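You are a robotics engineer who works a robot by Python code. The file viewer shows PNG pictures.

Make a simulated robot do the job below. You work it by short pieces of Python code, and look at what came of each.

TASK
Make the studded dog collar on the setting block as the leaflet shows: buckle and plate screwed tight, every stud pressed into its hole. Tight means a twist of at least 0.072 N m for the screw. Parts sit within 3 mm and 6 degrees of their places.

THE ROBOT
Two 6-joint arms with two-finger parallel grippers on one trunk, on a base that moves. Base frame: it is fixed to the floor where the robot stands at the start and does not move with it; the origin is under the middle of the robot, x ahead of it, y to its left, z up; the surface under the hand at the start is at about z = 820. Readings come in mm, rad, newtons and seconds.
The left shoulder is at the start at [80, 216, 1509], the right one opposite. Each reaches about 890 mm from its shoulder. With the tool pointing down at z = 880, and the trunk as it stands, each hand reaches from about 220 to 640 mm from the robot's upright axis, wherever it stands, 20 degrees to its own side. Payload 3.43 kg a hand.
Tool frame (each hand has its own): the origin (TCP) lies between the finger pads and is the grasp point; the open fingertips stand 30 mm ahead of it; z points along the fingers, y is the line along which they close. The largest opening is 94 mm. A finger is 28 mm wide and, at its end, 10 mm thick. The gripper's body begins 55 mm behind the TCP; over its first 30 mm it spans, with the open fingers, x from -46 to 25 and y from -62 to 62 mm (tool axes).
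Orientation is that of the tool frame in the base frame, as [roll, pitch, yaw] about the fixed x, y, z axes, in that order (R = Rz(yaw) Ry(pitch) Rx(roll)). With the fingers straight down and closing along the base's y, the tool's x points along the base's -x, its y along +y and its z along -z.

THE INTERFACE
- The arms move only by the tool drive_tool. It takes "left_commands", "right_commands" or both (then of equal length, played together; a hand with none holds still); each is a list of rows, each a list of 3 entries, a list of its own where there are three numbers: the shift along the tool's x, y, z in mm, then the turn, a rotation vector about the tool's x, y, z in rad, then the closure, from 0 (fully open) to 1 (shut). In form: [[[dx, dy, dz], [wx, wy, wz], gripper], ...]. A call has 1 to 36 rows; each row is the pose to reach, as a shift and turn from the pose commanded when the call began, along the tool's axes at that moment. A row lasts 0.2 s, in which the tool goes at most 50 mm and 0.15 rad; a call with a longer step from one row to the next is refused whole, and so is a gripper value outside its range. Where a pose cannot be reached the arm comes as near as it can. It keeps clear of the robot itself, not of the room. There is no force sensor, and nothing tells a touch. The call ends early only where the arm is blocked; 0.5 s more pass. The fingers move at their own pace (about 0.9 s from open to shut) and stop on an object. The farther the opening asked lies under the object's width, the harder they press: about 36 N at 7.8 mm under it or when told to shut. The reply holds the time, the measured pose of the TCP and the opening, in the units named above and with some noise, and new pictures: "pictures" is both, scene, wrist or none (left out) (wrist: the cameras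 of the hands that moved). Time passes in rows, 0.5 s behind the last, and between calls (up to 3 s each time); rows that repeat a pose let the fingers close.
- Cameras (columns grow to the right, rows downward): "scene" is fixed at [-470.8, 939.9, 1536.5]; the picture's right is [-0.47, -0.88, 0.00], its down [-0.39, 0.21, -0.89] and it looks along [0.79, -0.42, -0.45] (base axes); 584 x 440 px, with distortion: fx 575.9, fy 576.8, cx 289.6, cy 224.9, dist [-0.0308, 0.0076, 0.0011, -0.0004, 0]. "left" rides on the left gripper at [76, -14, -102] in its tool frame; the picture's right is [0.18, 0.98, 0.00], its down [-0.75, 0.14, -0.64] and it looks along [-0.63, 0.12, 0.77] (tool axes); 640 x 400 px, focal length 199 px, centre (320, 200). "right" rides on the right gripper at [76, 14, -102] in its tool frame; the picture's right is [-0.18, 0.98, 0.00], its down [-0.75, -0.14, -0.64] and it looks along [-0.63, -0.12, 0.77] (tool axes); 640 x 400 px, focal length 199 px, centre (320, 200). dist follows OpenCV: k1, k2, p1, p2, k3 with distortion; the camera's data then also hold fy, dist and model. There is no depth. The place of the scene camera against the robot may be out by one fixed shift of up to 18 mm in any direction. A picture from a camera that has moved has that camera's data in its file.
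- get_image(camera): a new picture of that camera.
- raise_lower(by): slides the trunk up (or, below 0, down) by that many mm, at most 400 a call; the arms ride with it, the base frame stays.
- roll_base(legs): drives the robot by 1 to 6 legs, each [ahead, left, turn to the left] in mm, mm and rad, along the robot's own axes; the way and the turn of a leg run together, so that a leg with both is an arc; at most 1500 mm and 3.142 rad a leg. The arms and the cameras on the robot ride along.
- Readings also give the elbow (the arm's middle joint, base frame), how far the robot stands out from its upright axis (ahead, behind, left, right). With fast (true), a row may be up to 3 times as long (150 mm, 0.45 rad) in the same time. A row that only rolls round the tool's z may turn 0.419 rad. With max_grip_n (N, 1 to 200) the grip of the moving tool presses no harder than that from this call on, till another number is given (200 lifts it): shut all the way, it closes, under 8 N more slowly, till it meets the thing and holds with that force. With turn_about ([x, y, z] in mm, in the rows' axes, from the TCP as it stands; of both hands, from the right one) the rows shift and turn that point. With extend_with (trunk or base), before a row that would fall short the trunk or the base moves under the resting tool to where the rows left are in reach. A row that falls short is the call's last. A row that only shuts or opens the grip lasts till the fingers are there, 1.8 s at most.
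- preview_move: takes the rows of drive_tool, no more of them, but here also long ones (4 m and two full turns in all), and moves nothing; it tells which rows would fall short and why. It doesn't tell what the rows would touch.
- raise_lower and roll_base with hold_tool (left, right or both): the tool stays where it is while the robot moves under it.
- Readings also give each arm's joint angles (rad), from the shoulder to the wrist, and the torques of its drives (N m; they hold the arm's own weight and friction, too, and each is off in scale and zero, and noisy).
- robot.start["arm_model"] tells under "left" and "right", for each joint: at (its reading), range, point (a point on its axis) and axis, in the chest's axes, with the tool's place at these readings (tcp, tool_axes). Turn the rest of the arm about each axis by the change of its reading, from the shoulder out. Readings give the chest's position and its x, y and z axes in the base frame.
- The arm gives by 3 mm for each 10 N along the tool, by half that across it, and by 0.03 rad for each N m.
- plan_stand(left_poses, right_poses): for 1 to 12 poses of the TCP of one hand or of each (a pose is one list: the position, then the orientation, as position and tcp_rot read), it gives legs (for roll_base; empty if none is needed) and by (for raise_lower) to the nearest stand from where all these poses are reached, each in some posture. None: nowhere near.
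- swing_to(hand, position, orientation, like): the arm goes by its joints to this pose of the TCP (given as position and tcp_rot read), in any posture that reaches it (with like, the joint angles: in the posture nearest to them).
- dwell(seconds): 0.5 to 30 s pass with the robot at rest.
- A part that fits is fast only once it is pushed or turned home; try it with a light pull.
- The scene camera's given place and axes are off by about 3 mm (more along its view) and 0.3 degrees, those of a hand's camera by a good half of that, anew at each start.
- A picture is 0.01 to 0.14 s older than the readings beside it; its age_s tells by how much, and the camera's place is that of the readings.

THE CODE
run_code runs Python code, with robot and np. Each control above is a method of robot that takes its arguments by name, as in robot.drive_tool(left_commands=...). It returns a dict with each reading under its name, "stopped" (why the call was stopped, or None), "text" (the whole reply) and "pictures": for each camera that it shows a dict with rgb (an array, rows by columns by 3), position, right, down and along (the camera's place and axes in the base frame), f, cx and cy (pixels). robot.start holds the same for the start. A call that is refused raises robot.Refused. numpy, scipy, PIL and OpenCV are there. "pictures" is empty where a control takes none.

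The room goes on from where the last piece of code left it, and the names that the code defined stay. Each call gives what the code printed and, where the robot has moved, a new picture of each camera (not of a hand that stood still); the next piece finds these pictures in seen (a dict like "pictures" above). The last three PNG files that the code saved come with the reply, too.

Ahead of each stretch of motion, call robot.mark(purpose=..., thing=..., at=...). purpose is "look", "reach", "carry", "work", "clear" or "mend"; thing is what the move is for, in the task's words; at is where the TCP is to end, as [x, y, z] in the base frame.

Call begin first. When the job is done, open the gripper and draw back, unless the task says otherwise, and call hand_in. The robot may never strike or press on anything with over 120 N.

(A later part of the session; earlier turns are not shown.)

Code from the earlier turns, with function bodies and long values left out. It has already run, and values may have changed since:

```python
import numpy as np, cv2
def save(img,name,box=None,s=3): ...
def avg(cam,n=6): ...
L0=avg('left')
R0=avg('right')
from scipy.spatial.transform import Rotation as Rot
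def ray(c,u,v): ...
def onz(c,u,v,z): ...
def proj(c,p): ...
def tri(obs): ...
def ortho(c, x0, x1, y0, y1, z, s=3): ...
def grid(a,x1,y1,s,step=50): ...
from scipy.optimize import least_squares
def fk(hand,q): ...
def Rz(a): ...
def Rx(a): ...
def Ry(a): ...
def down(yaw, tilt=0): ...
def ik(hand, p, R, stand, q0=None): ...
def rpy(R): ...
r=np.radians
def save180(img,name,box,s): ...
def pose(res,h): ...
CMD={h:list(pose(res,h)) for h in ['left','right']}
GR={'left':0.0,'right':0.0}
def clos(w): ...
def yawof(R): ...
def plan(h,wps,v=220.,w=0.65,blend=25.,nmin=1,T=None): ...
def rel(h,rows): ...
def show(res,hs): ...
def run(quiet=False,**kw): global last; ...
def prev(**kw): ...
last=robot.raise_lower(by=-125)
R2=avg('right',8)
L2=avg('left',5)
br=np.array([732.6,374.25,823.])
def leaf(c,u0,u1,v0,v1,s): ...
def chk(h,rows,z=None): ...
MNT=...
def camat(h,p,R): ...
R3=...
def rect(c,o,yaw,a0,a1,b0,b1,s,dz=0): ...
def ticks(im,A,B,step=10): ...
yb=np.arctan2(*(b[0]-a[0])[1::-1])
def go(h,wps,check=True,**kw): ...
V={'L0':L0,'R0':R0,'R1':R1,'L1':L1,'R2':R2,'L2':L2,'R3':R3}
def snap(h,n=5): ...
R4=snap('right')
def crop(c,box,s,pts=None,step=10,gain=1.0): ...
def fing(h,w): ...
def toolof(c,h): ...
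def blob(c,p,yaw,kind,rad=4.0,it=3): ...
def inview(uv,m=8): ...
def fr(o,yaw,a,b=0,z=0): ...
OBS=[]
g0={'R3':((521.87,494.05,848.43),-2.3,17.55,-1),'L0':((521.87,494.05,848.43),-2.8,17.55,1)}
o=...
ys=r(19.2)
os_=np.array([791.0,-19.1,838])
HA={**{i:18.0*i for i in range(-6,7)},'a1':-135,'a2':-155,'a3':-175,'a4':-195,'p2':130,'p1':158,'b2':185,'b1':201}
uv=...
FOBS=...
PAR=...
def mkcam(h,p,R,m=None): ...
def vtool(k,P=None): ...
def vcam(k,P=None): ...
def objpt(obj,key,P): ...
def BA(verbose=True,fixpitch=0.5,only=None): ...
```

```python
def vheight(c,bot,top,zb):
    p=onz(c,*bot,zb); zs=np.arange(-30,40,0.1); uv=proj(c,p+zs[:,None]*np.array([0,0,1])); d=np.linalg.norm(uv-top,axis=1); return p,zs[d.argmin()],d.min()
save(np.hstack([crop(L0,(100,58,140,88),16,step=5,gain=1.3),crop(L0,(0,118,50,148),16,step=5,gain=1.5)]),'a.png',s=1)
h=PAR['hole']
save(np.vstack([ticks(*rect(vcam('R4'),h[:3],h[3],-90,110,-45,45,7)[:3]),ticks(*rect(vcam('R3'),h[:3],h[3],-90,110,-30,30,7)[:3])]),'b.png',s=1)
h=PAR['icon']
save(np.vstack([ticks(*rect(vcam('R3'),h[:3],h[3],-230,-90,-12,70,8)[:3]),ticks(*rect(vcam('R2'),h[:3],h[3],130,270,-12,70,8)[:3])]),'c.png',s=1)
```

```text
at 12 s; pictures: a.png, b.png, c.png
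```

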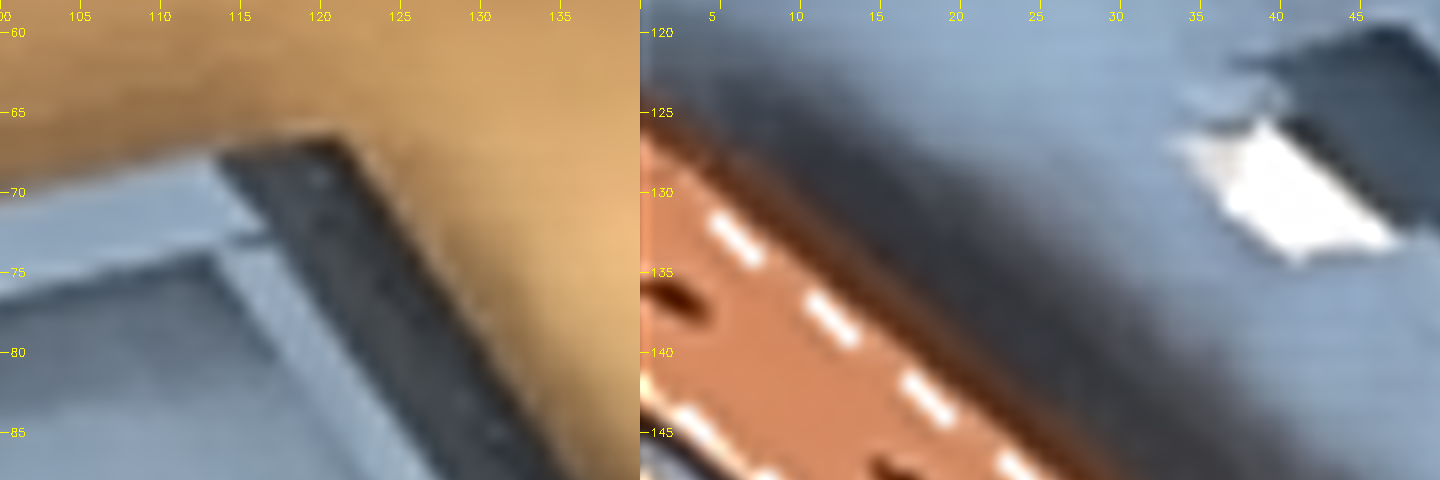

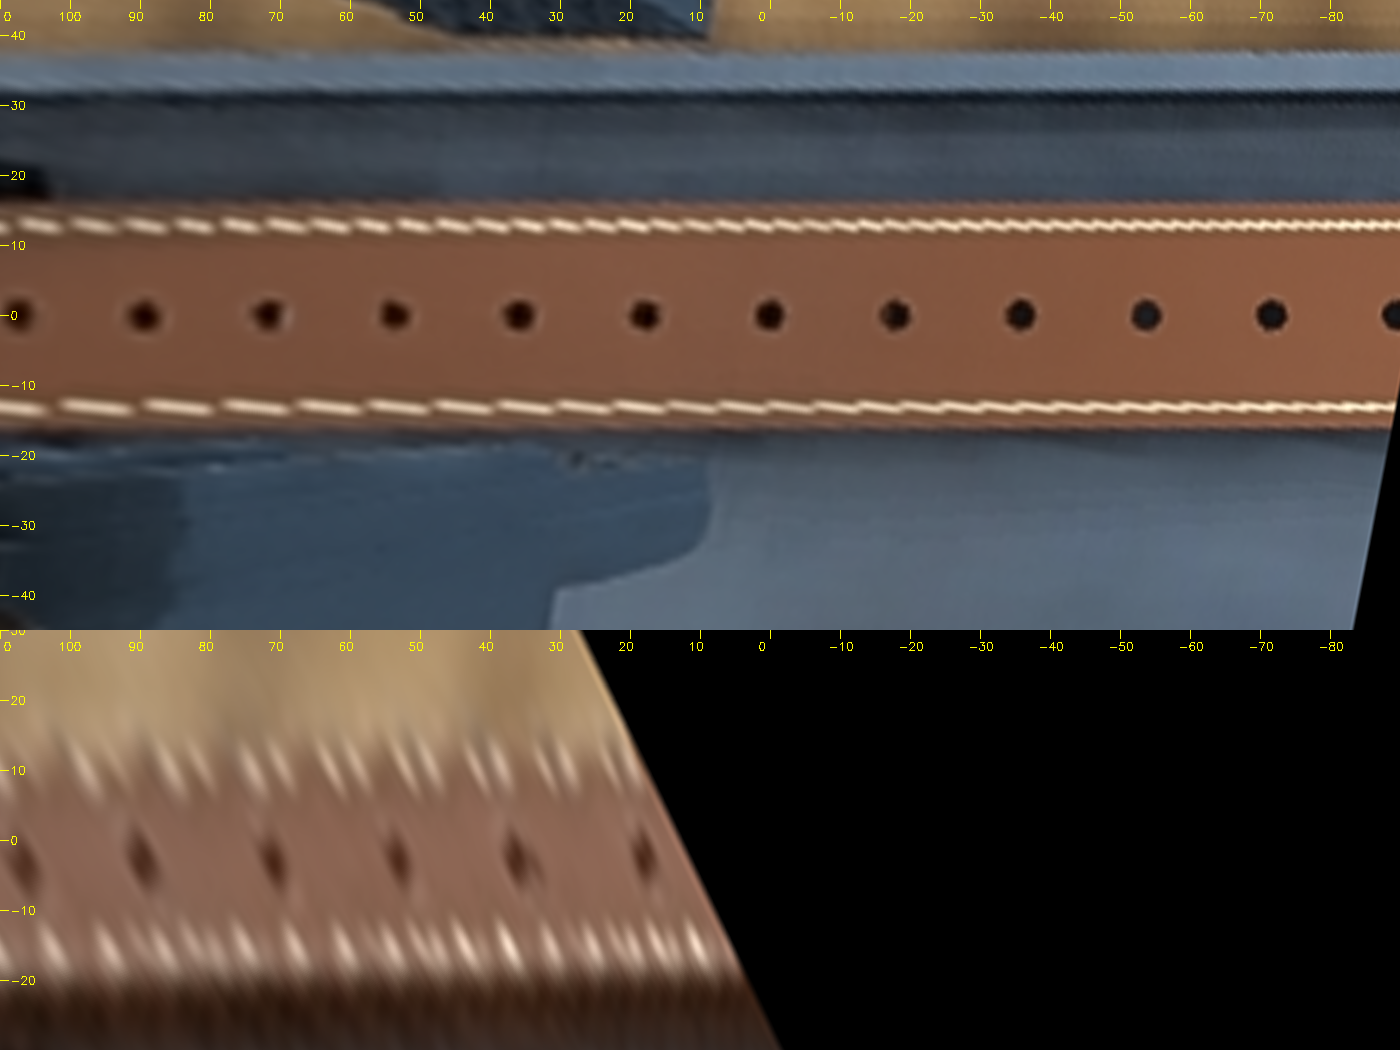

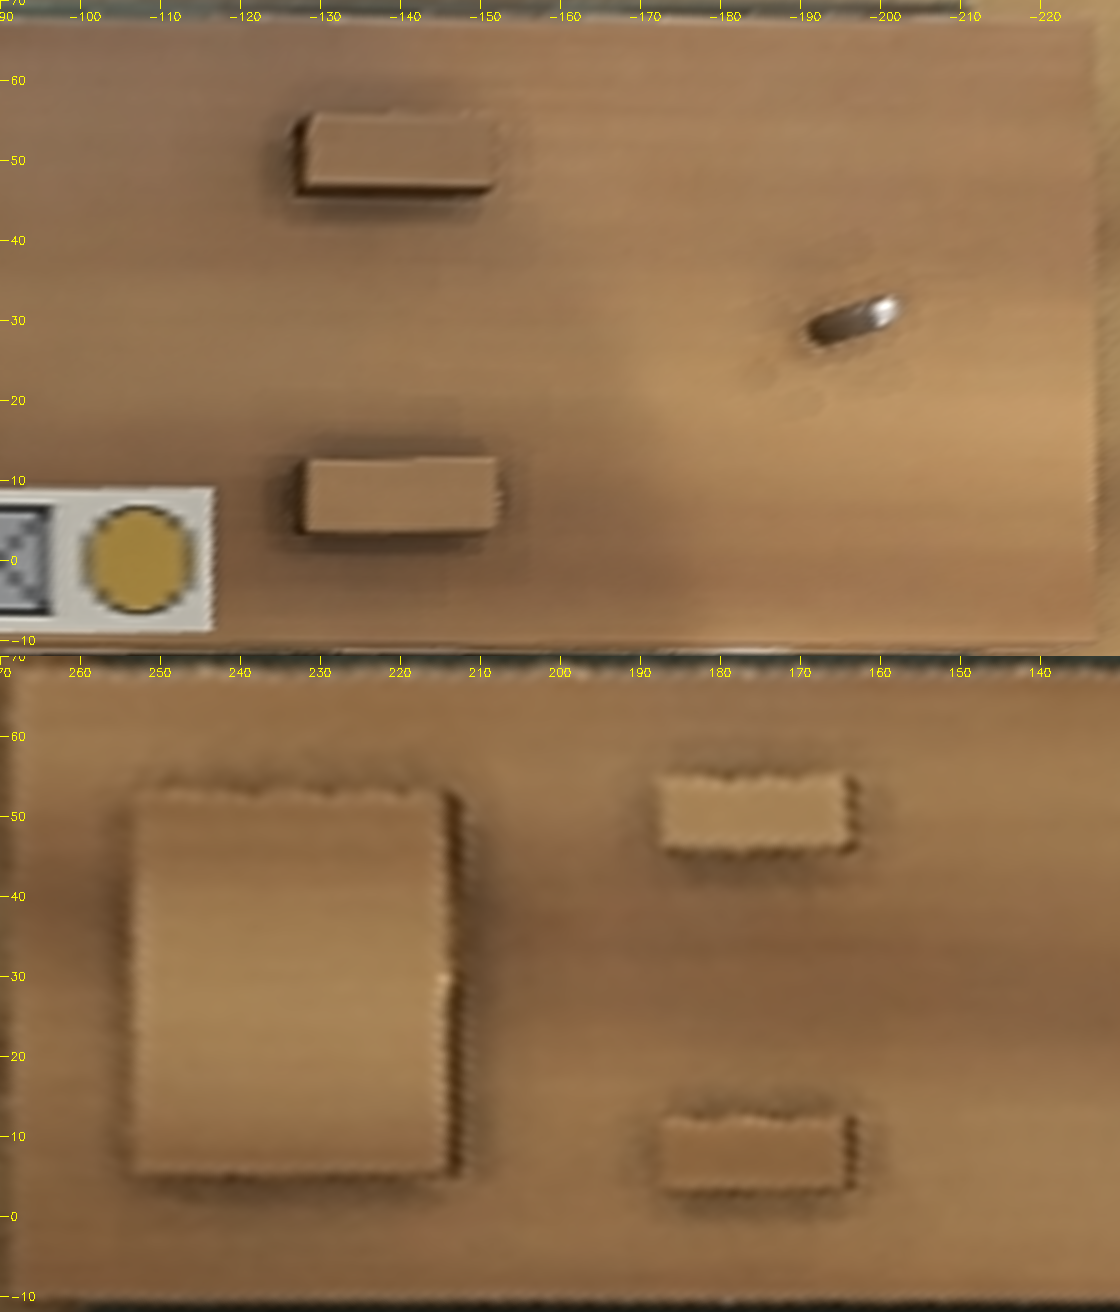

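```python
print('rim',vheight(vcam('L0'),(121.3,66.6),(113.3,67.8),820))
h=PAR['hole']
def loc(x,p):
    d=np.asarray(p)-x[:3]; return np.array([d@[np.cos(x[3]),np.sin(x[3]),0],d@[np.sin(x[3]),-np.cos(x[3]),0],d[2]])
for k,obj,key,uv,s in OBS:
    if obj=='hole' and isinstance(key,str): print(k,key,loc(h,onz(vcam(k),*uv,h[2])))
c=vcam('L0'); im,A,B,_=rect(c,h[:3],h[3],-150,-60,-30,30,8); print(np.c_[B[::4,0],im.mean(1)[::4]][80:112]); print(loc(h,c['position']))
```

```text
rim (array([478.23, 125.71, 820.  ]), np.float64(13.700000000000621), np.float64(0.09500373946984822))
R0 a1 [-133.94   -0.13    0.  ]
R0 a2 [-153.95    0.01    0.  ]
R0 a3 [-173.86   -0.06    0.  ]
R0 a4 [-193.58    0.13    0.  ]
L0 a1 [-133.71    0.23    0.  ]
L0 a2 [-153.78    0.17    0.  ]
L0 a3 [-173.69    0.37    0.  ]
[[-10.   145.89 105.51  82.74]
 [-10.5  152.88 113.34  90.74]
 [-11.   162.06 123.38 100.98]
 [-11.5  172.06 134.22 112.07]
 [-12.   180.93 143.93 122.06]
 [-12.5  186.56 150.37 128.83]
 [-13.   187.43 152.03 130.88]
 [-13.5  182.99 148.35 127.66]
 [-14.   173.61 139.71 119.53]
 [-14.5  160.5  127.32 107.72]
 [-15.   145.04 112.6   93.64]
 [-15.5  128.42  96.74  78.46]
 [-16.   111.92  81.02  63.48]
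 [-16.5   96.41  66.36  49.59]
 [-17.    82.85  53.68  37.71]
 [-17.5   71.72  43.5   28.35]
 [-18.    63.41  36.22  21.91]
 [-18.5   58.07  31.95  18.48]
 [-19.    55.16  30.2   17.57]
 [-19.5   54.07  30.34  18.58]
 [-20.    54.09  31.66  20.79]
 [-20.5   54.63  33.55  23.61]
 [-21.    55.26  35.61  26.62]
 [-21.5   55.73  37.56  29.58]
 [-22.    55.86  39.24  32.28]
 [-22.5   55.66  40.62  34.71]
 [-23.    55.15  41.75  36.91]
 [-23.5   54.35  42.6   38.81]
 [-24.    53.38  43.27  40.5 ]
 [-24.5   52.32  43.81  42.01]
 [-25.    51.19  44.21  43.32]
 [-25.5   50.09  44.53  44.47]]
[-234.82 -514.67  305.17]
at 12 s; pictures: none, as the robot has not moved
```

```python
_plan0=plan
def plan(h,wps,**kw):
    rows=_plan0(h,wps,**kw)
    # the grip is given as one step at the start of its stretch
    gs=[GR[h]]+[g for _,_,g in wps if g is not None]; out=[]; k=0
    for p,R,g in rows:
        while k+1<len(gs) and (abs(gs[k+1]-gs[k])<1e-9 or abs(g-gs[k])>1e-9): 
            k+=1
            if min(gs[k-1],gs[k])-1e-9<=g<=max(gs[k-1],gs[k])+1e-9 and abs(g-gs[k-1])>1e-9: break
        out.append((p,R,gs[k]))
    return out
def snap(h,n=5):
    c=avg(h,n); k=h[0].upper()+str(sum(1 for x in V if x[0]==h[0].upper())); V[k]=c
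    c.update(name=k,hand=h,cmd=[x.copy() for x in CMD[h]],read=pose(last,h),open=last[h+'_opening'],q=last[h+'_joint angles'],chest=last['chest position'])
    p,R=c['tool']=toolof(c,h)
    print(k,'tool by camera',p,'off cmd',p-CMD[h][0],'rot off',Rot.from_matrix(R@CMD[h][1].T).as_rotvec()*57.3)
    return k
CMD['right']=list(vtool('R4'))
h=PAR['hole']
tgt=fr(h[:3],h[3],-3,0,-4.3+30); print(tgt)
robot.mark(purpose='reach',thing='strap',at=list(tgt))
go('right',[(tgt,down(h[3]),None)],v=70)
k=snap('right')
for i in range(-4,4):
    uv=proj(vcam(k),objpt('hole',i,PAR))
    if inview(uv): uv,p=blob(vcam(k),objpt('hole',i,PAR),h[3],'hole',6); OBS.append((k,'hole',i,uv,0.15))
BA(2)
p,R=vtool(k); print(loc(PAR['hole'],p+30*R[:,2]),yawof(R),Rot.from_matrix(R@down(PAR['hole'][3]).T).as_rotvec()*57.3)
save(crop(V[k],(220,0,440,240),4.5,[x[3] for x in OBS if x[0]==k]),'a.png',s=1)
```

```text
[787.68 -18.   867.58]
right at [785.8 -15.6 865.3] off cmd [-1.88  2.4  -2.28] rot off [0.36 0.13 0.12] yaw 19.9 open 43.4 q [ 1.05  0.44  0.    1.24  0.01 -1.68 -0.65] tq [-1.23, 22.28, 1.57, 7.5, -0.19, 0.04, -0.08]
t 13.8 chest z 1384.2 stopped None
R5 tool by camera [785.65 -15.87 865.49] off cmd [-2.02  2.14 -2.09] rot off [0.25 0.05 0.01]
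m_right [-0.97  0.35  0.97 -0.08  0.06 -0.2 ] +- [0.53 0.34 0.84 0.11 0.1  0.1 ]
m_left [ 2.03 -0.54 -1.46  0.06  0.11  0.14] +- [0.58 0.4  0.79 0.12 0.15 0.1 ]
icon [522.48 492.67 844.05  95.2 ] +- [0.67 0.54 1.18 0.11]
hole [790.42 -16.79 841.91  19.83] +- [0.77 0.53 1.12 0.12]
pitch [17.89] +- [0.04]
fing [13.86  0.55] +- [0.13 0.24]
v_L0 [-0.58  0.84  0.1   0.01  0.01 -0.04] +- [0.61 0.65 0.62 0.08 0.08 0.08]
v_R0 [ 0.77  0.19  0.93  0.02 -0.07  0.01] +- [0.7  0.65 0.82 0.08 0.09 0.07]
v_R1 [ 0.06 -0.55  0.   -0.03 -0.    0.01] +- [0.61 0.66 0.8  0.08 0.08 0.09]
v_R2 [-0.35 -0.15  0.02 -0.01  0.01  0.  ] +- [0.57 0.59 0.8  0.08 0.08 0.09]
v_R3 [ 0.35 -0.32  0.05 -0.   -0.01 -0.01] +- [0.49 0.49 0.67 0.08 0.08 0.08]
v_R4 [ 0.05  0.31 -1.09  0.01 -0.01  0.01] +- [0.51 0.51 0.58 0.08 0.08 0.06]
v_R5 [-0.27 -0.25 -0.07 -0.02  0.05 -0.02] +- [0.51 0.53 0.58 0.09 0.09 0.07]
{'L0': 0.19, 'R0': 0.16, 'R1': 0.1, 'R2': 0.08, 'R3': 0.12, 'R4': 0.09, 'R5': 0.82} fingers 0.24818206024366907
[-4.52 -2.48 -6.49] 19.789761706520842 [ 0.23  0.11 -0.04]
at 14 s; pictures: scene, right, a.png
```

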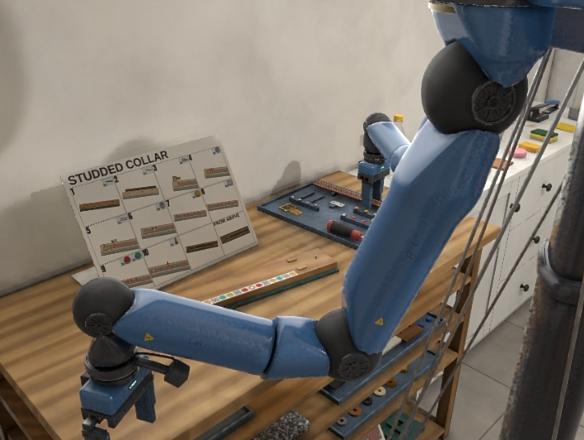

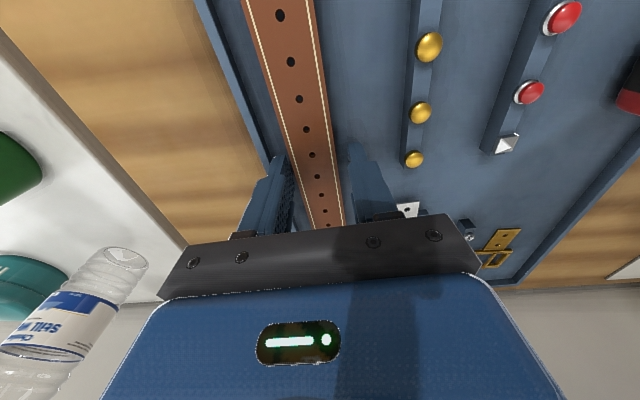

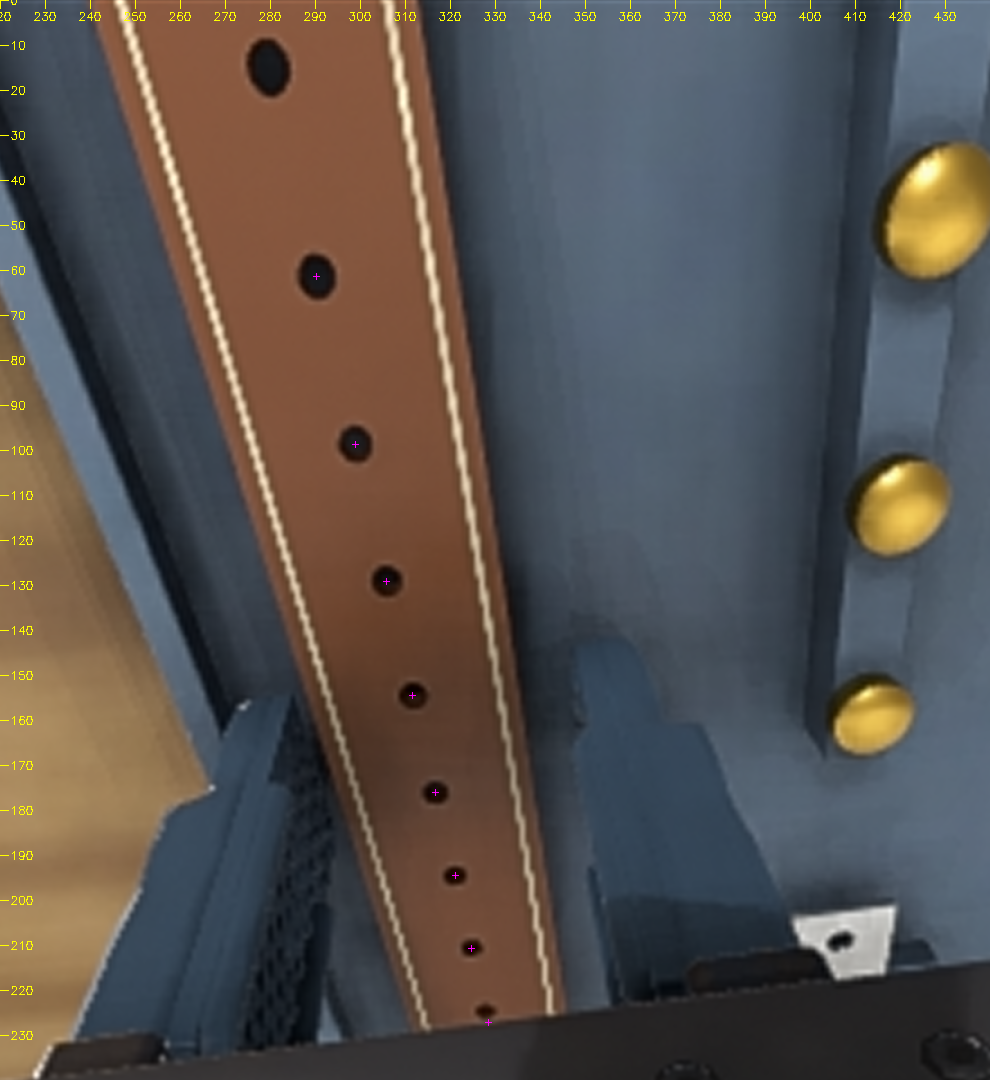

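```python
OBS[:]=[x for x in OBS if not (x[0]=='R5' and x[2]==3)]
BA(0)
LOG=[]
def nudge(h,d,dR=None,n=2,grip=None,**kw):
    p0,R0_=CMD[h]; d=np.array(d,float); rv=np.zeros(3) if dR is None else np.array(dR,float)
    rows=[(p0+d*(i+1)/n,Rot.from_rotvec(rv*(i+1)/n).as_matrix()@R0_,GR[h] if grip is None else grip) for i in range(n)]
    return run(**{h:rows},**kw)
def holes_obs(k,obj,ids,sig=0.15,vmax=214):
    for i in ids:
        uv=proj(vcam(k),objpt(obj,i,PAR))
        if inview(uv,10) and uv[1]<vmax:
            uv,p=blob(vcam(k),objpt(obj,i,PAR),PAR[obj][3],'hole',6); OBS.append((k,obj,i,uv,sig))
def tipin(k,obj):
    p,R=vtool(k); print(k,'tip in',obj,loc(PAR[obj],p+30*R[:,2]),'rot',Rot.from_matrix(R@down(PAR[obj][3]).T).as_rotvec()*57.3)
tipin('R5','hole')
h=PAR['hole']; p,R=vtool('R5')
d=fr(h[:3],h[3],-3.5,0,-4.6)-(p+30*R[:,2]); print(d)
nudge('right',d)
k=snap('right'); holes_obs(k,'hole',range(-5,4)); BA(0); tipin(k,'hole')
```

```text
R5 tip in hole [-4.55 -2.53 -6.33] rot [0.25 0.06 0.02]
[ 1.84 -2.03  1.73]
right at [788.7 -17.1 866.7] off cmd [-0.82  2.93 -2.61] rot off [ 0.29 -0.02  0.  ] yaw 19.8 open 43.4 q [ 1.05  0.45  0.    1.24  0.01 -1.68 -0.65] tq [-1.16, 21.87, 1.55, 7.39, -0.08, 0.1, -0.06]
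t 14.8 chest z 1384.2 stopped None
R6 tool by camera [787.36 -17.25 867.53] off cmd [-2.16  2.78 -1.78] rot off [ 0.25 -0.05 -0.06]
code21:16: RuntimeWarning: invalid value encountered in divide
  p=(Pw*w[...,None]).sum((0,1))/w.sum()
Traceback (most recent call last):
  File "code26", line 20, in <module>
    k=snap('right'); holes_obs(k,'hole',range(-5,4)); BA(0); tipin(k,'hole')
                                                      ~~^^^
  File "code22", line 38, in BA
    s=least_squares(f,np.concatenate([PAR[k] for k in keys]),x_scale='jac',loss='soft_l1',f_scale=2.0)
ValueError: Residuals are not finite in the initial point.
at 15 s; pictures: scene
```

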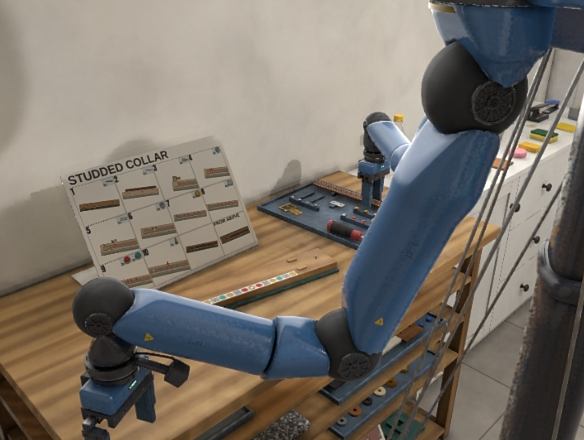

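```python
OBS[:]=[x for x in OBS if np.all(np.isfinite(x[3]))]
def holes_obs(k,obj,ids,sig=0.15,vmax=214):
    for i in ids:
        uv=proj(vcam(k),objpt(obj,i,PAR))
        if inview(uv,22) and uv[1]<vmax:
            uv,p=blob(vcam(k),objpt(obj,i,PAR),PAR[obj][3],'hole',6)
            if np.all(np.isfinite(uv)): OBS.append((k,obj,i,uv,sig))
BA(1); tipin('R5','hole'); tipin('R6','hole'); print(V['R5']['q'],V['R6']['q'],V['R4']['q'])
```

```text
m_right [-0.8   0.34  1.03 -0.08 -0.   -0.2 ] +- [0.52 0.34 0.83 0.1  0.09 0.1 ]
m_left [ 2.06 -0.53 -1.46  0.07  0.1   0.15] +- [0.58 0.39 0.79 0.11 0.14 0.1 ]
icon [522.59 492.76 843.98  95.2 ] +- [0.67 0.54 1.17 0.1 ]
hole [790.46 -16.71 842.05  19.82] +- [0.71 0.45 1.05 0.11]
pitch [17.9] +- [0.04]
fing [13.86  0.56] +- [0.13 0.24]
{'L0': 0.19, 'R0': 0.16, 'R1': 0.11, 'R2': 0.08, 'R3': 0.12, 'R4': 0.08, 'R5': 0.07, 'R6': 0.12} fingers 0.24878514381243333
R5 tip in hole [-4.52 -2.52 -6.38] rot [0.25 0.06 0.01]
R6 tip in hole [-2.94 -0.38 -4.78] rot [ 0.25 -0.05 -0.09]
Traceback (most recent call last):
  File "code27", line 9, in <module>
    BA(1); tipin('R5','hole'); tipin('R6','hole'); print(V['R5']['q'],V['R6']['q'],V['R4']['q'])
                                                                                   ~~~~~~~^^^^^
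KeyError: 'q'
at 15 s; pictures: none, as the robot has not moved
```

```python
robot.mark(purpose='carry',thing='strap',at=[551,492,875])
p0,R0_=CMD['right']
rows=[(p0,R0_,1.0)]
GR['right']=1.0
rows+=plan('right',[(p0+[0,0,45],None,None)],v=80)
run(right=rows)
k=snap('right')
save(crop(V[k],(220,0,440,240),4.5),'a.png',s=1)
```

```text
right at [788.  -18.3 910.3] off cmd [-1.52  1.73 -4.01] rot off [0.36 0.13 0.  ] yaw 19.8 open 31.7 q [ 1.05  0.45  0.    1.36  0.   -1.82 -0.65] tq [-0.85, 22.85, 1.35, 7.48, -0.13, 0.17, -0.07]
t 16.9 chest z 1384.2 stopped None
R7 tool by camera [787.06 -18.74 911.79] off cmd [-2.46  1.29 -2.52] rot off [ 0.23  0.12 -0.09]
at 17 s; pictures: scene, right, a.png
```

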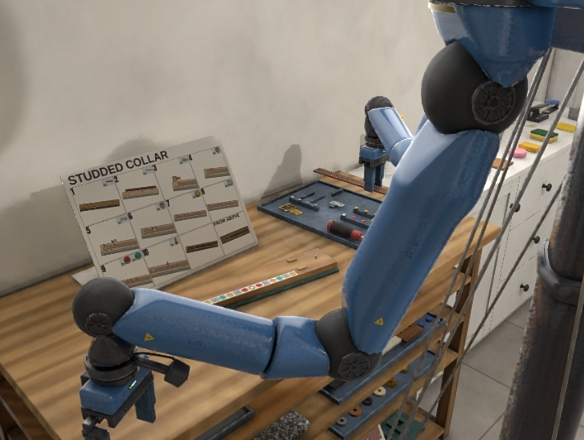

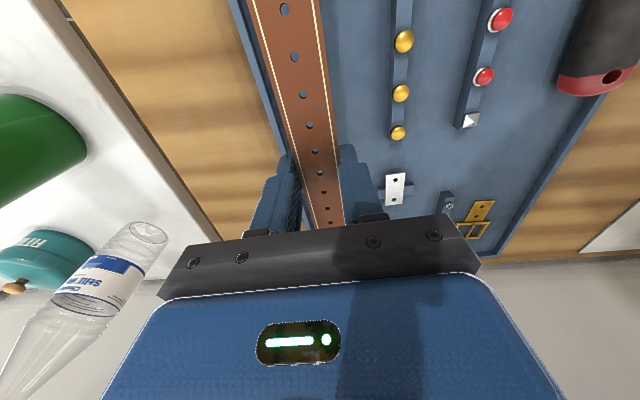

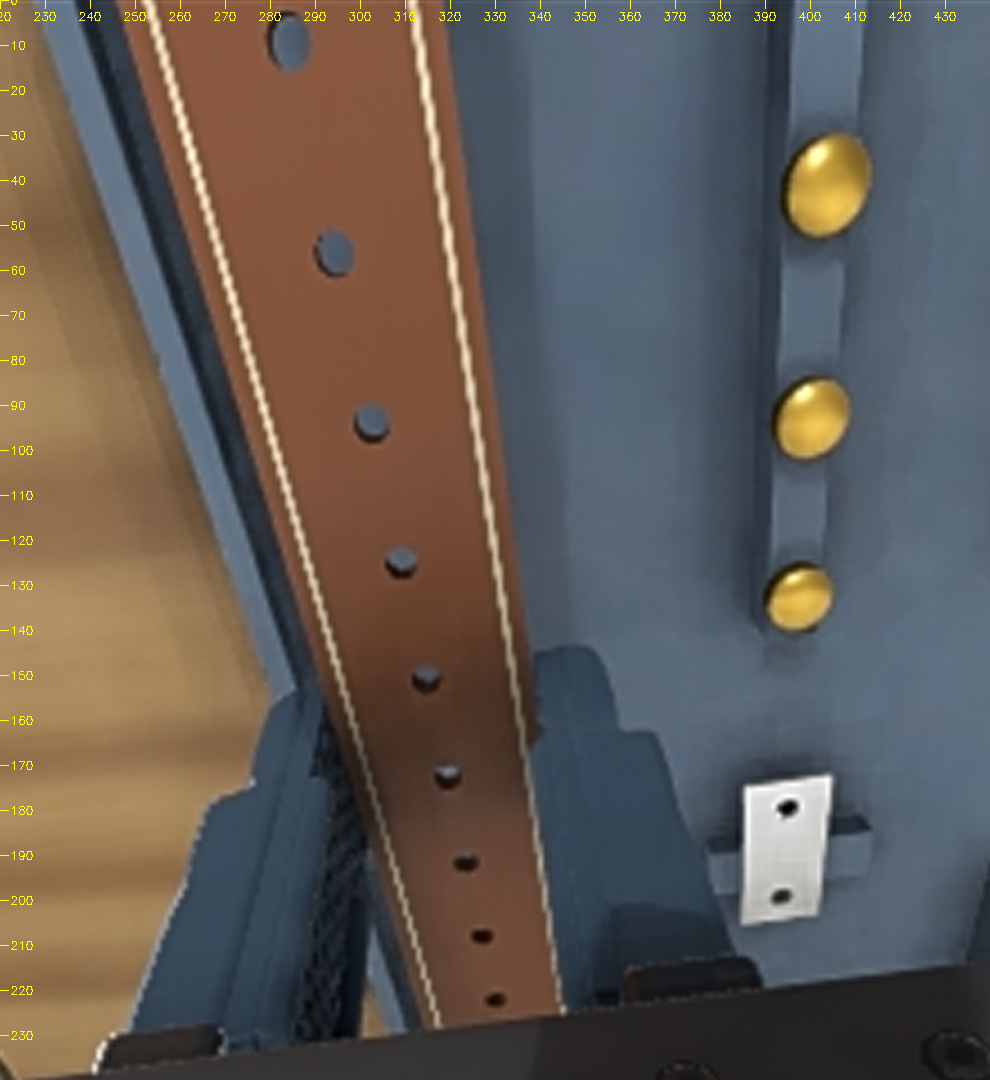

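```python
def cblob(c,p,yaw,rad=4.5,it=3):
    """blob that differs in hue or darkness from its leather surround"""
    p=np.array(p,float)
    for i in range(it):
        im,A,B,Pw=rect(c,p,yaw,-rad-1,rad+1,-rad-1,rad+1,6); rr=np.hypot(A,B)
        g=im[...,0]-im[...,2]; bg=np.median(g[(rr>rad*0.8)&(rr<rad+1)]); m=rr<rad
        w=np.clip((bg-g)/bg-0.25,0,0.45)*m
        p=(Pw*w[...,None]).sum((0,1))/w.sum()
    return proj(c,p),p
def inhand_fit(k,ids,guess):
    # strap frame in a level pseudo world with the tool at the origin, yaw 0
    c=mkcam('right',np.zeros(3),down(0)); c['rgb']=V[k]['rgb']; pt=PAR['pitch'][0]
    uv=np.array([cblob(c,guess+[pt*i,0,0],0.)[0] for i in ids])
    def f(x): 
        e=Rz(x[3])@Ry(-x[4])@[1,0,0]; return (proj(c,x[:3]+np.outer(np.array(ids)*pt,e))-uv).ravel()
    s=least_squares(f,np.r_[guess,0,0]); print('hole0',s.x[:3],'yaw, pitch',s.x[3:]*57.3,'rms',np.sqrt(np.mean(s.fun**2))); return s.x,uv
IH,uv=inhand_fit('R7',[-4,-3,-2,-1,0,1,2],np.array([3.,0,-25.3]))
ic=PAR['icon']; BC=29.0
def B(a,b=0,z=0): ic=PAR['icon']; return fr(ic[:3],ic[3],a,BC+b,z)
Rb=down(ic[3]-IH[3]); pb=B(0,0,4)-Rz(ic[3]-IH[3])@IH[:3]; print(pb)
off=np.array([2.,-1.5,2.])
rows=plan('right',[((700,90,916),down(r(68)),None),((640,290,916),down(r(90)),None),(pb+[0,0,24],Rb,None)],blend=70,v=200,w=0.55)
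nl=np.array([0.959,0.284,0]); tl=np.array([-0.284,0.959,0])
for p,R,g in rows:
    e=p+R@[-215,0,27]; print(p,'end',e,'n %.0f t %.0f'%(e@nl,e@tl),'tip',p+R@[220,0,27])
print('leaflet n',br@nl,'t from',br@tl); prev(right=rows)
```

```text
hole0 [  2.99  -0.21 -25.96] yaw, pitch [-0.06  0.81] rms 0.18066930112072055
[551.53 492.39 873.93]
[786.66 -16.51 914.36] end [986.91  61.74 887.36] n 964 t -221 tip [581.74 -96.58 887.36]
[778.12  -6.02 914.53] end [971.46  88.03 887.53] n 957 t -191 tip [ 580.28 -102.25  887.53]
[766.78   7.92 914.74] end [949.02 122.   887.74] n 945 t -153 tip [ 580.3  -108.81  887.74]
[755.44  21.86 914.95] end [924.51 154.68 887.95] n 931 t -114 tip [ 582.43 -114.04  887.95]
[744.1   35.8  915.17] end [898.08 185.85 888.17] n 914 t -77 tip [ 586.53 -117.73  888.17]
[732.76  49.74 915.38] end [869.91 215.31 888.38] n 895 t -41 tip [ 592.42 -119.68  888.38]
[721.41  63.68 915.6 ] end [840.17 242.9  888.6 ] n 875 t -6 tip [ 599.89 -119.71  888.6 ]
[710.11  81.22 915.78] end [810.17 271.52 888.78] n 854 t 30 tip [ 607.72 -113.5   888.78]
[698.85 104.63 915.9 ] end [780.97 303.33 888.9 ] n 835 t 69 tip [614.82 -98.69 888.9 ]
[687.64 133.68 915.98] end [752.9  338.54 888.98] n 818 t 111 tip [620.86 -75.94 888.98]
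[676.48 168.39 916.  ] end [726.23 377.56 889.  ] n 804 t 156 tip [625.58 -45.64 889.  ]
[665.35 205.51 916.  ] end [700.07 417.69 889.  ] n 790 t 202 tip [629.82 -11.6  889.  ]
[653.92 242.51 915.79] end [674.24 456.55 888.79] n 776 t 246 tip [633.12  23.5  888.79]
[641.43 279.09 914.8 ] end [650.16 493.92 887.8 ] n 764 t 289 tip [632.51  59.28 887.8 ]
[627.89 315.25 913.05] end [627.89 530.25 886.05] n 753 t 330 tip [627.89  95.25 886.05]
[613.29 350.99 910.53] end [607.45 565.91 883.53] n 743 t 370 tip [619.27 131.08 883.53]
[597.86 386.4  907.39] end [588.46 601.2  880.39] n 735 t 409 tip [607.48 166.61 880.39]
[582.39 421.79 904.24] end [569.55 636.41 877.24] n 727 t 449 tip [595.53 202.19 877.24]
[566.92 457.19 901.08] end [550.63 671.57 874.08] n 719 t 488 tip [583.59 237.82 874.08]
[555.36 483.64 898.72] end [536.5  697.81 871.72] n 713 t 517 tip [574.66 264.48 871.72]
[551.53 492.39 897.93] end [531.82 706.49 870.93] n 711 t 526 tip [571.7  273.32 870.93]
leaflet n 808.8504 t from 150.84735000000003
21 rows: every row is in reach
at 17 s; pictures: scene
```

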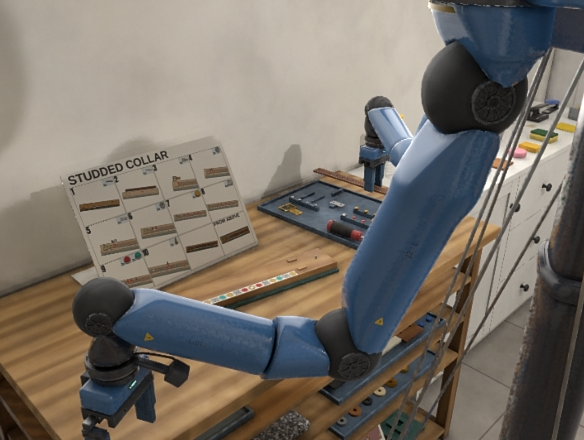

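```python
print([ (x[2],x[3].round(1).tolist()) for x in OBS if x[0]=='R6']); print(uv.round(1).tolist())
go('right',[((690,85,915),down(r(72)),None),((625,290,912),down(r(92)),None),(pb+[0,0,22],Rb,None)],blend=70,v=200,w=0.55)
k=snap('right')
save(crop(V[k],(160,0,480,240),4.5),'a.png',s=1)
```

```text
[(-4, [293.5, 56.7]), (-3, [301.8, 94.3]), (-2, [308.6, 125.2]), (-1, [314.4, 150.8]), (0, [319.2, 172.6]), (1, [323.2, 191.6]), (2, [326.9, 207.5])]
[[294.4, 56.2], [302.6, 93.8], [309.1, 124.6], [314.8, 150.2], [319.5, 171.7], [323.3, 190.9], [326.8, 207.8]]
right at [549.8 495.8 896.9] off cmd [-1.73  3.41  0.97] rot off [ 0.13 -0.19 -0.06] yaw 95.2 open 31.7 q [-0.22  0.25  0.    1.63  0.   -1.87 -0.69] tq [-0.73, 18.53, 1.37, 7.79, 0.08, 0.3, -0.09]
t 21.7 chest z 1384.2 stopped None
R8 tool by camera [550.04 495.56 897.73] off cmd [-1.49  3.17  1.8 ] rot off [ 0.22 -0.29  0.04]
at 22 s; pictures: scene, right, a.png
```

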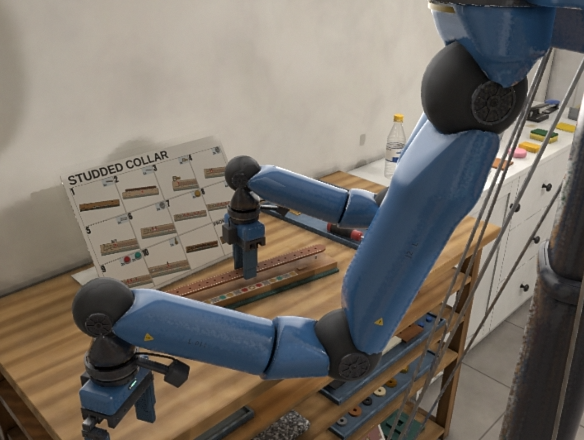

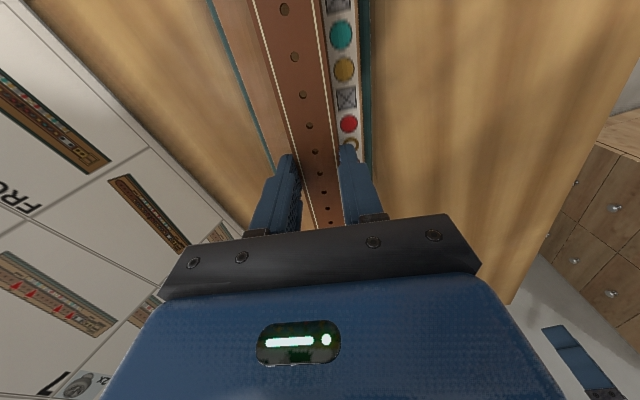

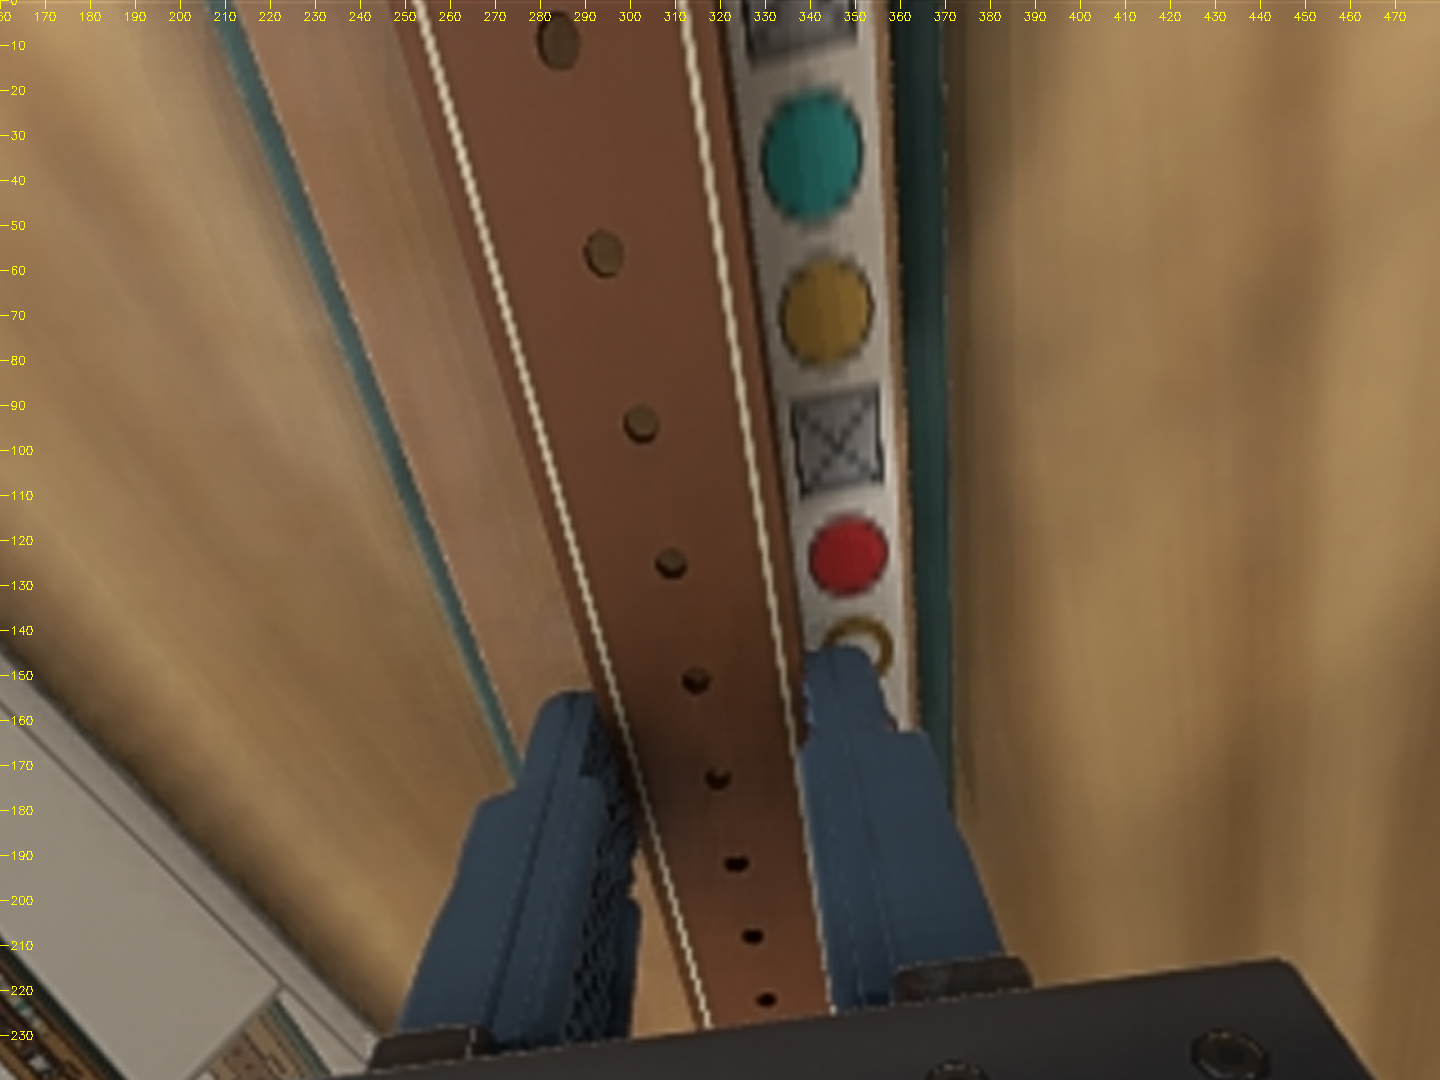

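```python
def icons_obs(k,ids,sig=0.2):
    for i in ids:
        uv,p=blob(vcam(k),objpt('icon',i,PAR),PAR['icon'][3],'icon',9); OBS.append((k,'icon',i,uv,sig))
icons_obs('R8',[-4,-3,-1]); BA(1)
def stitch(c,o,yaw,a0,a1,bs=(-12.9,12.9),hw=2.5):
    im,A,Bm,_=rect(c,o,yaw,a0,a1,-22,22,8); g=im[...,2]; out=[]
    for b in bs:
        m=np.abs(Bm[:,0]-b)<hw; gg=g[m]; w=np.clip(gg-np.percentile(gg,35,axis=0)-0.15*(gg.max(0)-gg.min(0)),0,None)
        cen=(w*Bm[m]).sum(0)/(w.sum(0)+1e-9); pf=np.polyfit(A[0],cen,1,w=np.sqrt(w.sum(0))); out.append(pf)
    return np.array(out)
h=PAR['hole']
print('R6 tray',stitch(vcam('R6'),h[:3],h[3],-80,-15).round(4).tolist(), 'R4',stitch(vcam('R4'),h[:3],h[3],-80,60).round(4).tolist())
p6,R6_=vtool('R6')
def strap_world(k):
    p,R=vtool(k); M=R@R6_.T
    return M@(h[:3]-p6)+p, M@Rz(h[3])
for k in ['R7','R8']:
    c=mkcam('right',p6,R6_); c['rgb']=V[k]['rgb']
    print(k,stitch(c,h[:3],h[3],-80,-15).round(4).tolist(),stitch(c,h[:3],h[3],-80,40,bs=(12.9,)).round(4).tolist())
o8,M8=strap_world('R8'); ic=PAR['icon']
for a in [-193.6,0,200]: print(a,loc(ic,o8+M8[:,0]*a)-[0,BC,0])
save(ticks(*rect(vcam('R8'),ic[:3],ic[3],-100,30,-25,85,9)[:3]),'a.png',s=1)
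save(leaf(vcam('R8'),200,424,0,110,7),'b.png',s=1)
```

```text
m_right [-1.06  0.37  1.58 -0.08 -0.03 -0.16] +- [0.49 0.34 0.78 0.1  0.09 0.1 ]
m_left [ 1.82 -0.5  -1.04  0.05  0.1   0.16] +- [0.55 0.39 0.74 0.11 0.14 0.1 ]
icon [523.29 492.97 843.33  95.24] +- [0.6  0.51 1.03 0.1 ]
hole [790.92 -16.67 841.51  19.78] +- [0.68 0.45 1.   0.11]
pitch [17.91] +- [0.04]
fing [13.81  0.42] +- [0.12 0.23]
{'L0': 0.2, 'R0': 0.17, 'R1': 0.13, 'R2': 0.05, 'R3': 0.13, 'R4': 0.08, 'R5': 0.07, 'R6': 0.12, 'R8': 0.54} fingers 0.26075147349043465
R6 tray [[-0.0002, -13.0779], [-0.0004, 12.8651]] R4 [[-0.0002, -13.1006], [-0.0004, 12.8763]]
R7 [[0.0022, -13.3598], [0.0025, 12.7406]] [[0.0022, 12.7219]]
R8 [[0.0022, -13.3614], [0.0023, 12.7269]] [[0.0022, 12.7167]]
-193.6 [-190.09   -3.36   28.32]
0 [ 3.51 -3.39 28.52]
200 [203.51  -3.42  28.72]
at 22 s; pictures: a.png, b.png
```

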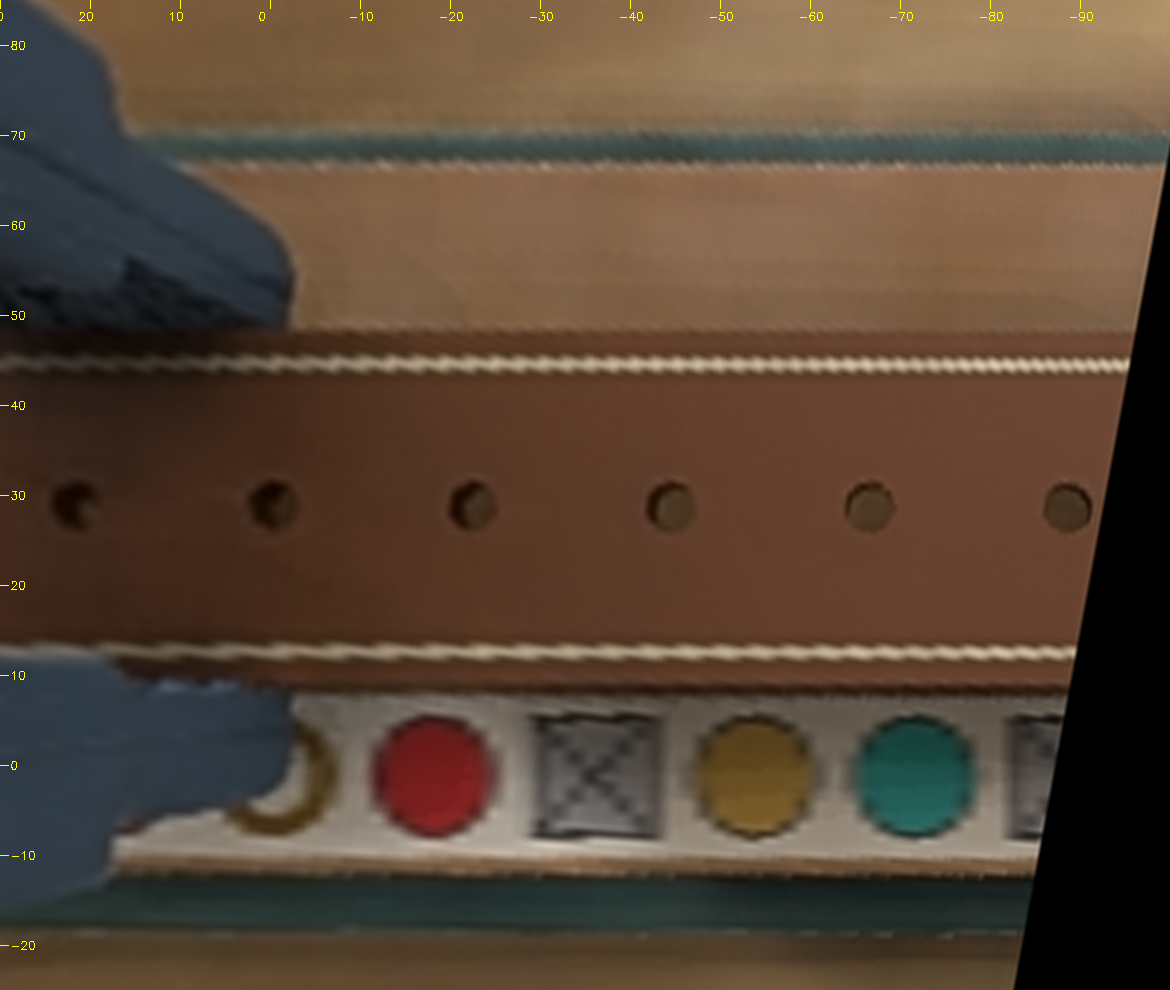

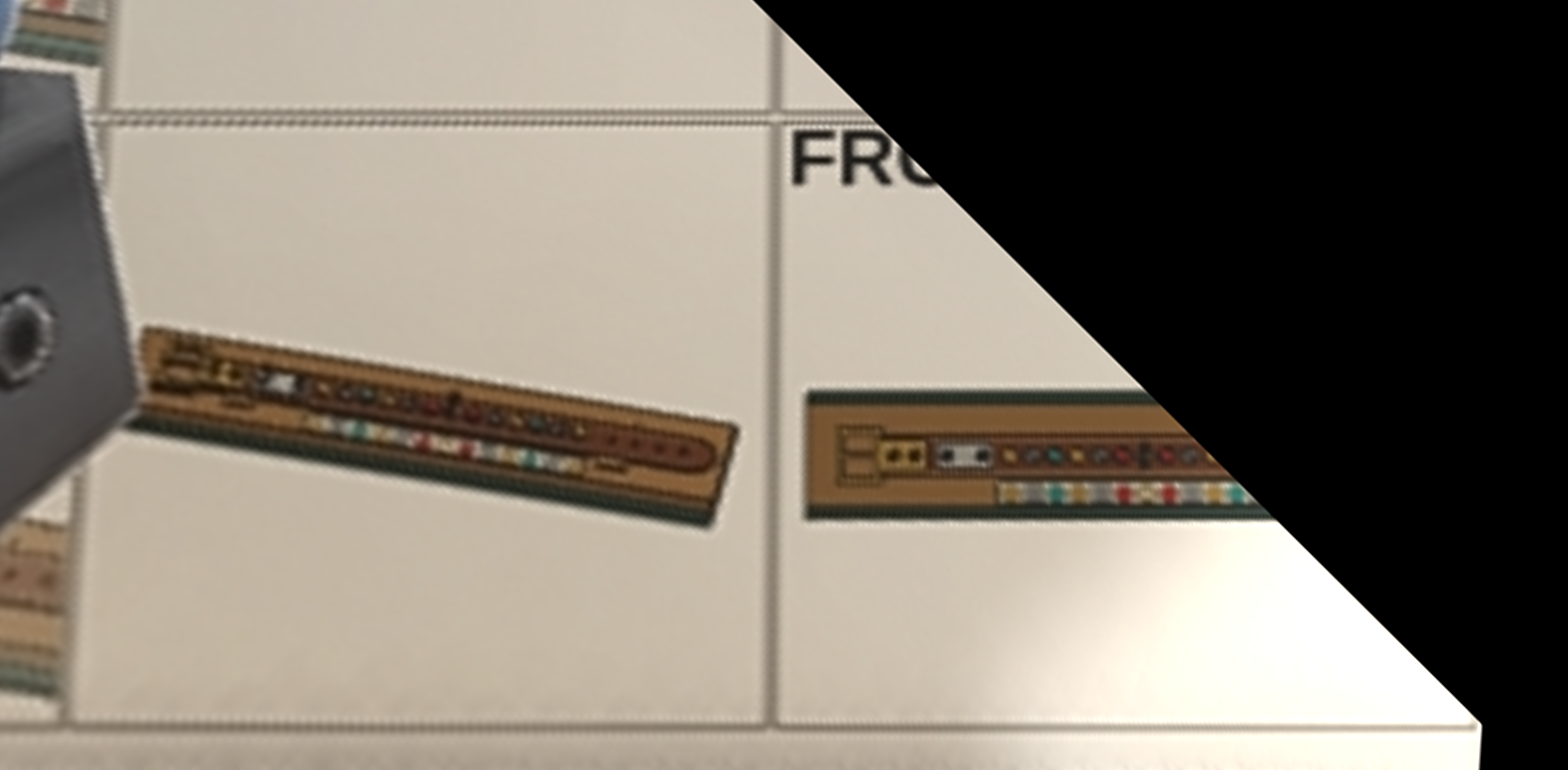

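```python
def iconblob(c,p,yaw,it=3):
    p=np.array(p,float)
    for i in range(it):
        im,A,Bm,Pw=rect(c,p,yaw,-9,9,-9,9,6); rr=np.hypot(A,Bm)
        ch=im/(im.sum(2,keepdims=True)+1e-6); c0=np.median(ch[rr<4],0)
        cw=np.median(ch[(rr>8.6)&(np.abs(Bm)<7.6)&(np.abs(Bm)>4.5)&(np.abs(A)<8.9)],0)
        t=((ch-cw)@(c0-cw))/((c0-cw)@(c0-cw)); w=np.clip(t-0.3,0,0.4)*(rr<8.0)
        p=(Pw*w[...,None]).sum((0,1))/w.sum()
    return proj(c,p),p
def icons_obs(k,ids,sig=0.2):
    for i in ids:
        uv,p=iconblob(vcam(k),objpt('icon',i,PAR),PAR['icon'][3]); OBS.append((k,'icon',i,uv,sig))
old=[x for x in OBS if x[1]=='icon']; OBS[:]=[x for x in OBS if x[1]!='icon']
for k,_,i,uv,s in old:
    if i!=0: icons_obs(k,[i],s)
BA(2)
h=PAR['hole']; p6,R6_=vtool('R6'); ic=PAR['icon']
o8,M8=strap_world('R8')
for a in [-193.6,0,200]: print(a,loc(ic,o8+M8[:,0]*a+(-M8[:,1])*(-0.15+0.0026*a))-[0,BC,0])
save(np.vstack([ticks(*rect(vcam('R8'),ic[:3],ic[3],-100,30,-25,85,6)[:3]),ticks(*rect(vcam('R3'),ic[:3],ic[3],-100,30,-25,85,6)[:3])]),'a.png',s=1)
save(np.vstack([ticks(*rect(vcam('R3'),ic[:3],ic[3],-210,-100,-12,62,10)[:3],5),ticks(*rect(vcam('R3'),ic[:3],ic[3],100,210,-12,62,10)[:3],5)]),'b.png',s=1)
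```

```text
m_right [-0.97  0.38  1.46 -0.06 -0.03 -0.19] +- [0.48 0.34 0.75 0.11 0.09 0.1 ]
m_left [ 1.88 -0.53 -1.16  0.05  0.1   0.15] +- [0.55 0.38 0.73 0.11 0.14 0.1 ]
icon [523.09 492.87 843.33  95.18] +- [0.55 0.5  1.   0.1 ]
hole [790.77 -16.7  841.68  19.8 ] +- [0.66 0.45 0.98 0.11]
pitch [17.9] +- [0.04]
fing [13.82  0.45] +- [0.12 0.22]
v_L0 [-0.37  0.82  0.13  0.01  0.01 -0.04] +- [0.57 0.6  0.6  0.08 0.08 0.08]
v_R0 [ 0.48  0.36  0.88  0.03 -0.05  0.01] +- [0.65 0.65 0.8  0.08 0.08 0.07]
v_R1 [ 0.11 -0.57 -0.01 -0.04 -0.01  0.01] +- [0.6  0.65 0.8  0.08 0.08 0.09]
v_R2 [-0.15 -0.2   0.   -0.01  0.01  0.  ] +- [0.54 0.58 0.8  0.08 0.08 0.09]
v_R3 [ 0.57 -0.23 -0.13 -0.01 -0.01 -0.01] +- [0.47 0.45 0.56 0.08 0.08 0.07]
v_R4 [ 0.12  0.35 -0.99  0.    0.01 -0.  ] +- [0.43 0.43 0.48 0.08 0.08 0.06]
v_R5 [-0.19 -0.18  0.21 -0.    0.01  0.01] +- [0.43 0.44 0.48 0.09 0.08 0.06]
v_R6 [ 0.25 -0.28 -0.23 -0.    0.01 -0.02] +- [0.43 0.44 0.48 0.09 0.08 0.06]
v_R8 [-0.89 -0.02  0.1  -0.    0.01 -0.01] +- [0.54 0.48 0.59 0.09 0.09 0.08]
{'L0': 0.19, 'R0': 0.16, 'R1': 0.13, 'R2': 0.05, 'R3': 0.05, 'R4': 0.08, 'R5': 0.07, 'R6': 0.12, 'R8': 0.09} fingers 0.2558724729585842
-193.6 [-190.01   -2.31   28.66]
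0 [ 3.59 -2.44 28.87]
200 [203.59  -2.58  29.09]
at 22 s; pictures: a.png, b.png
```

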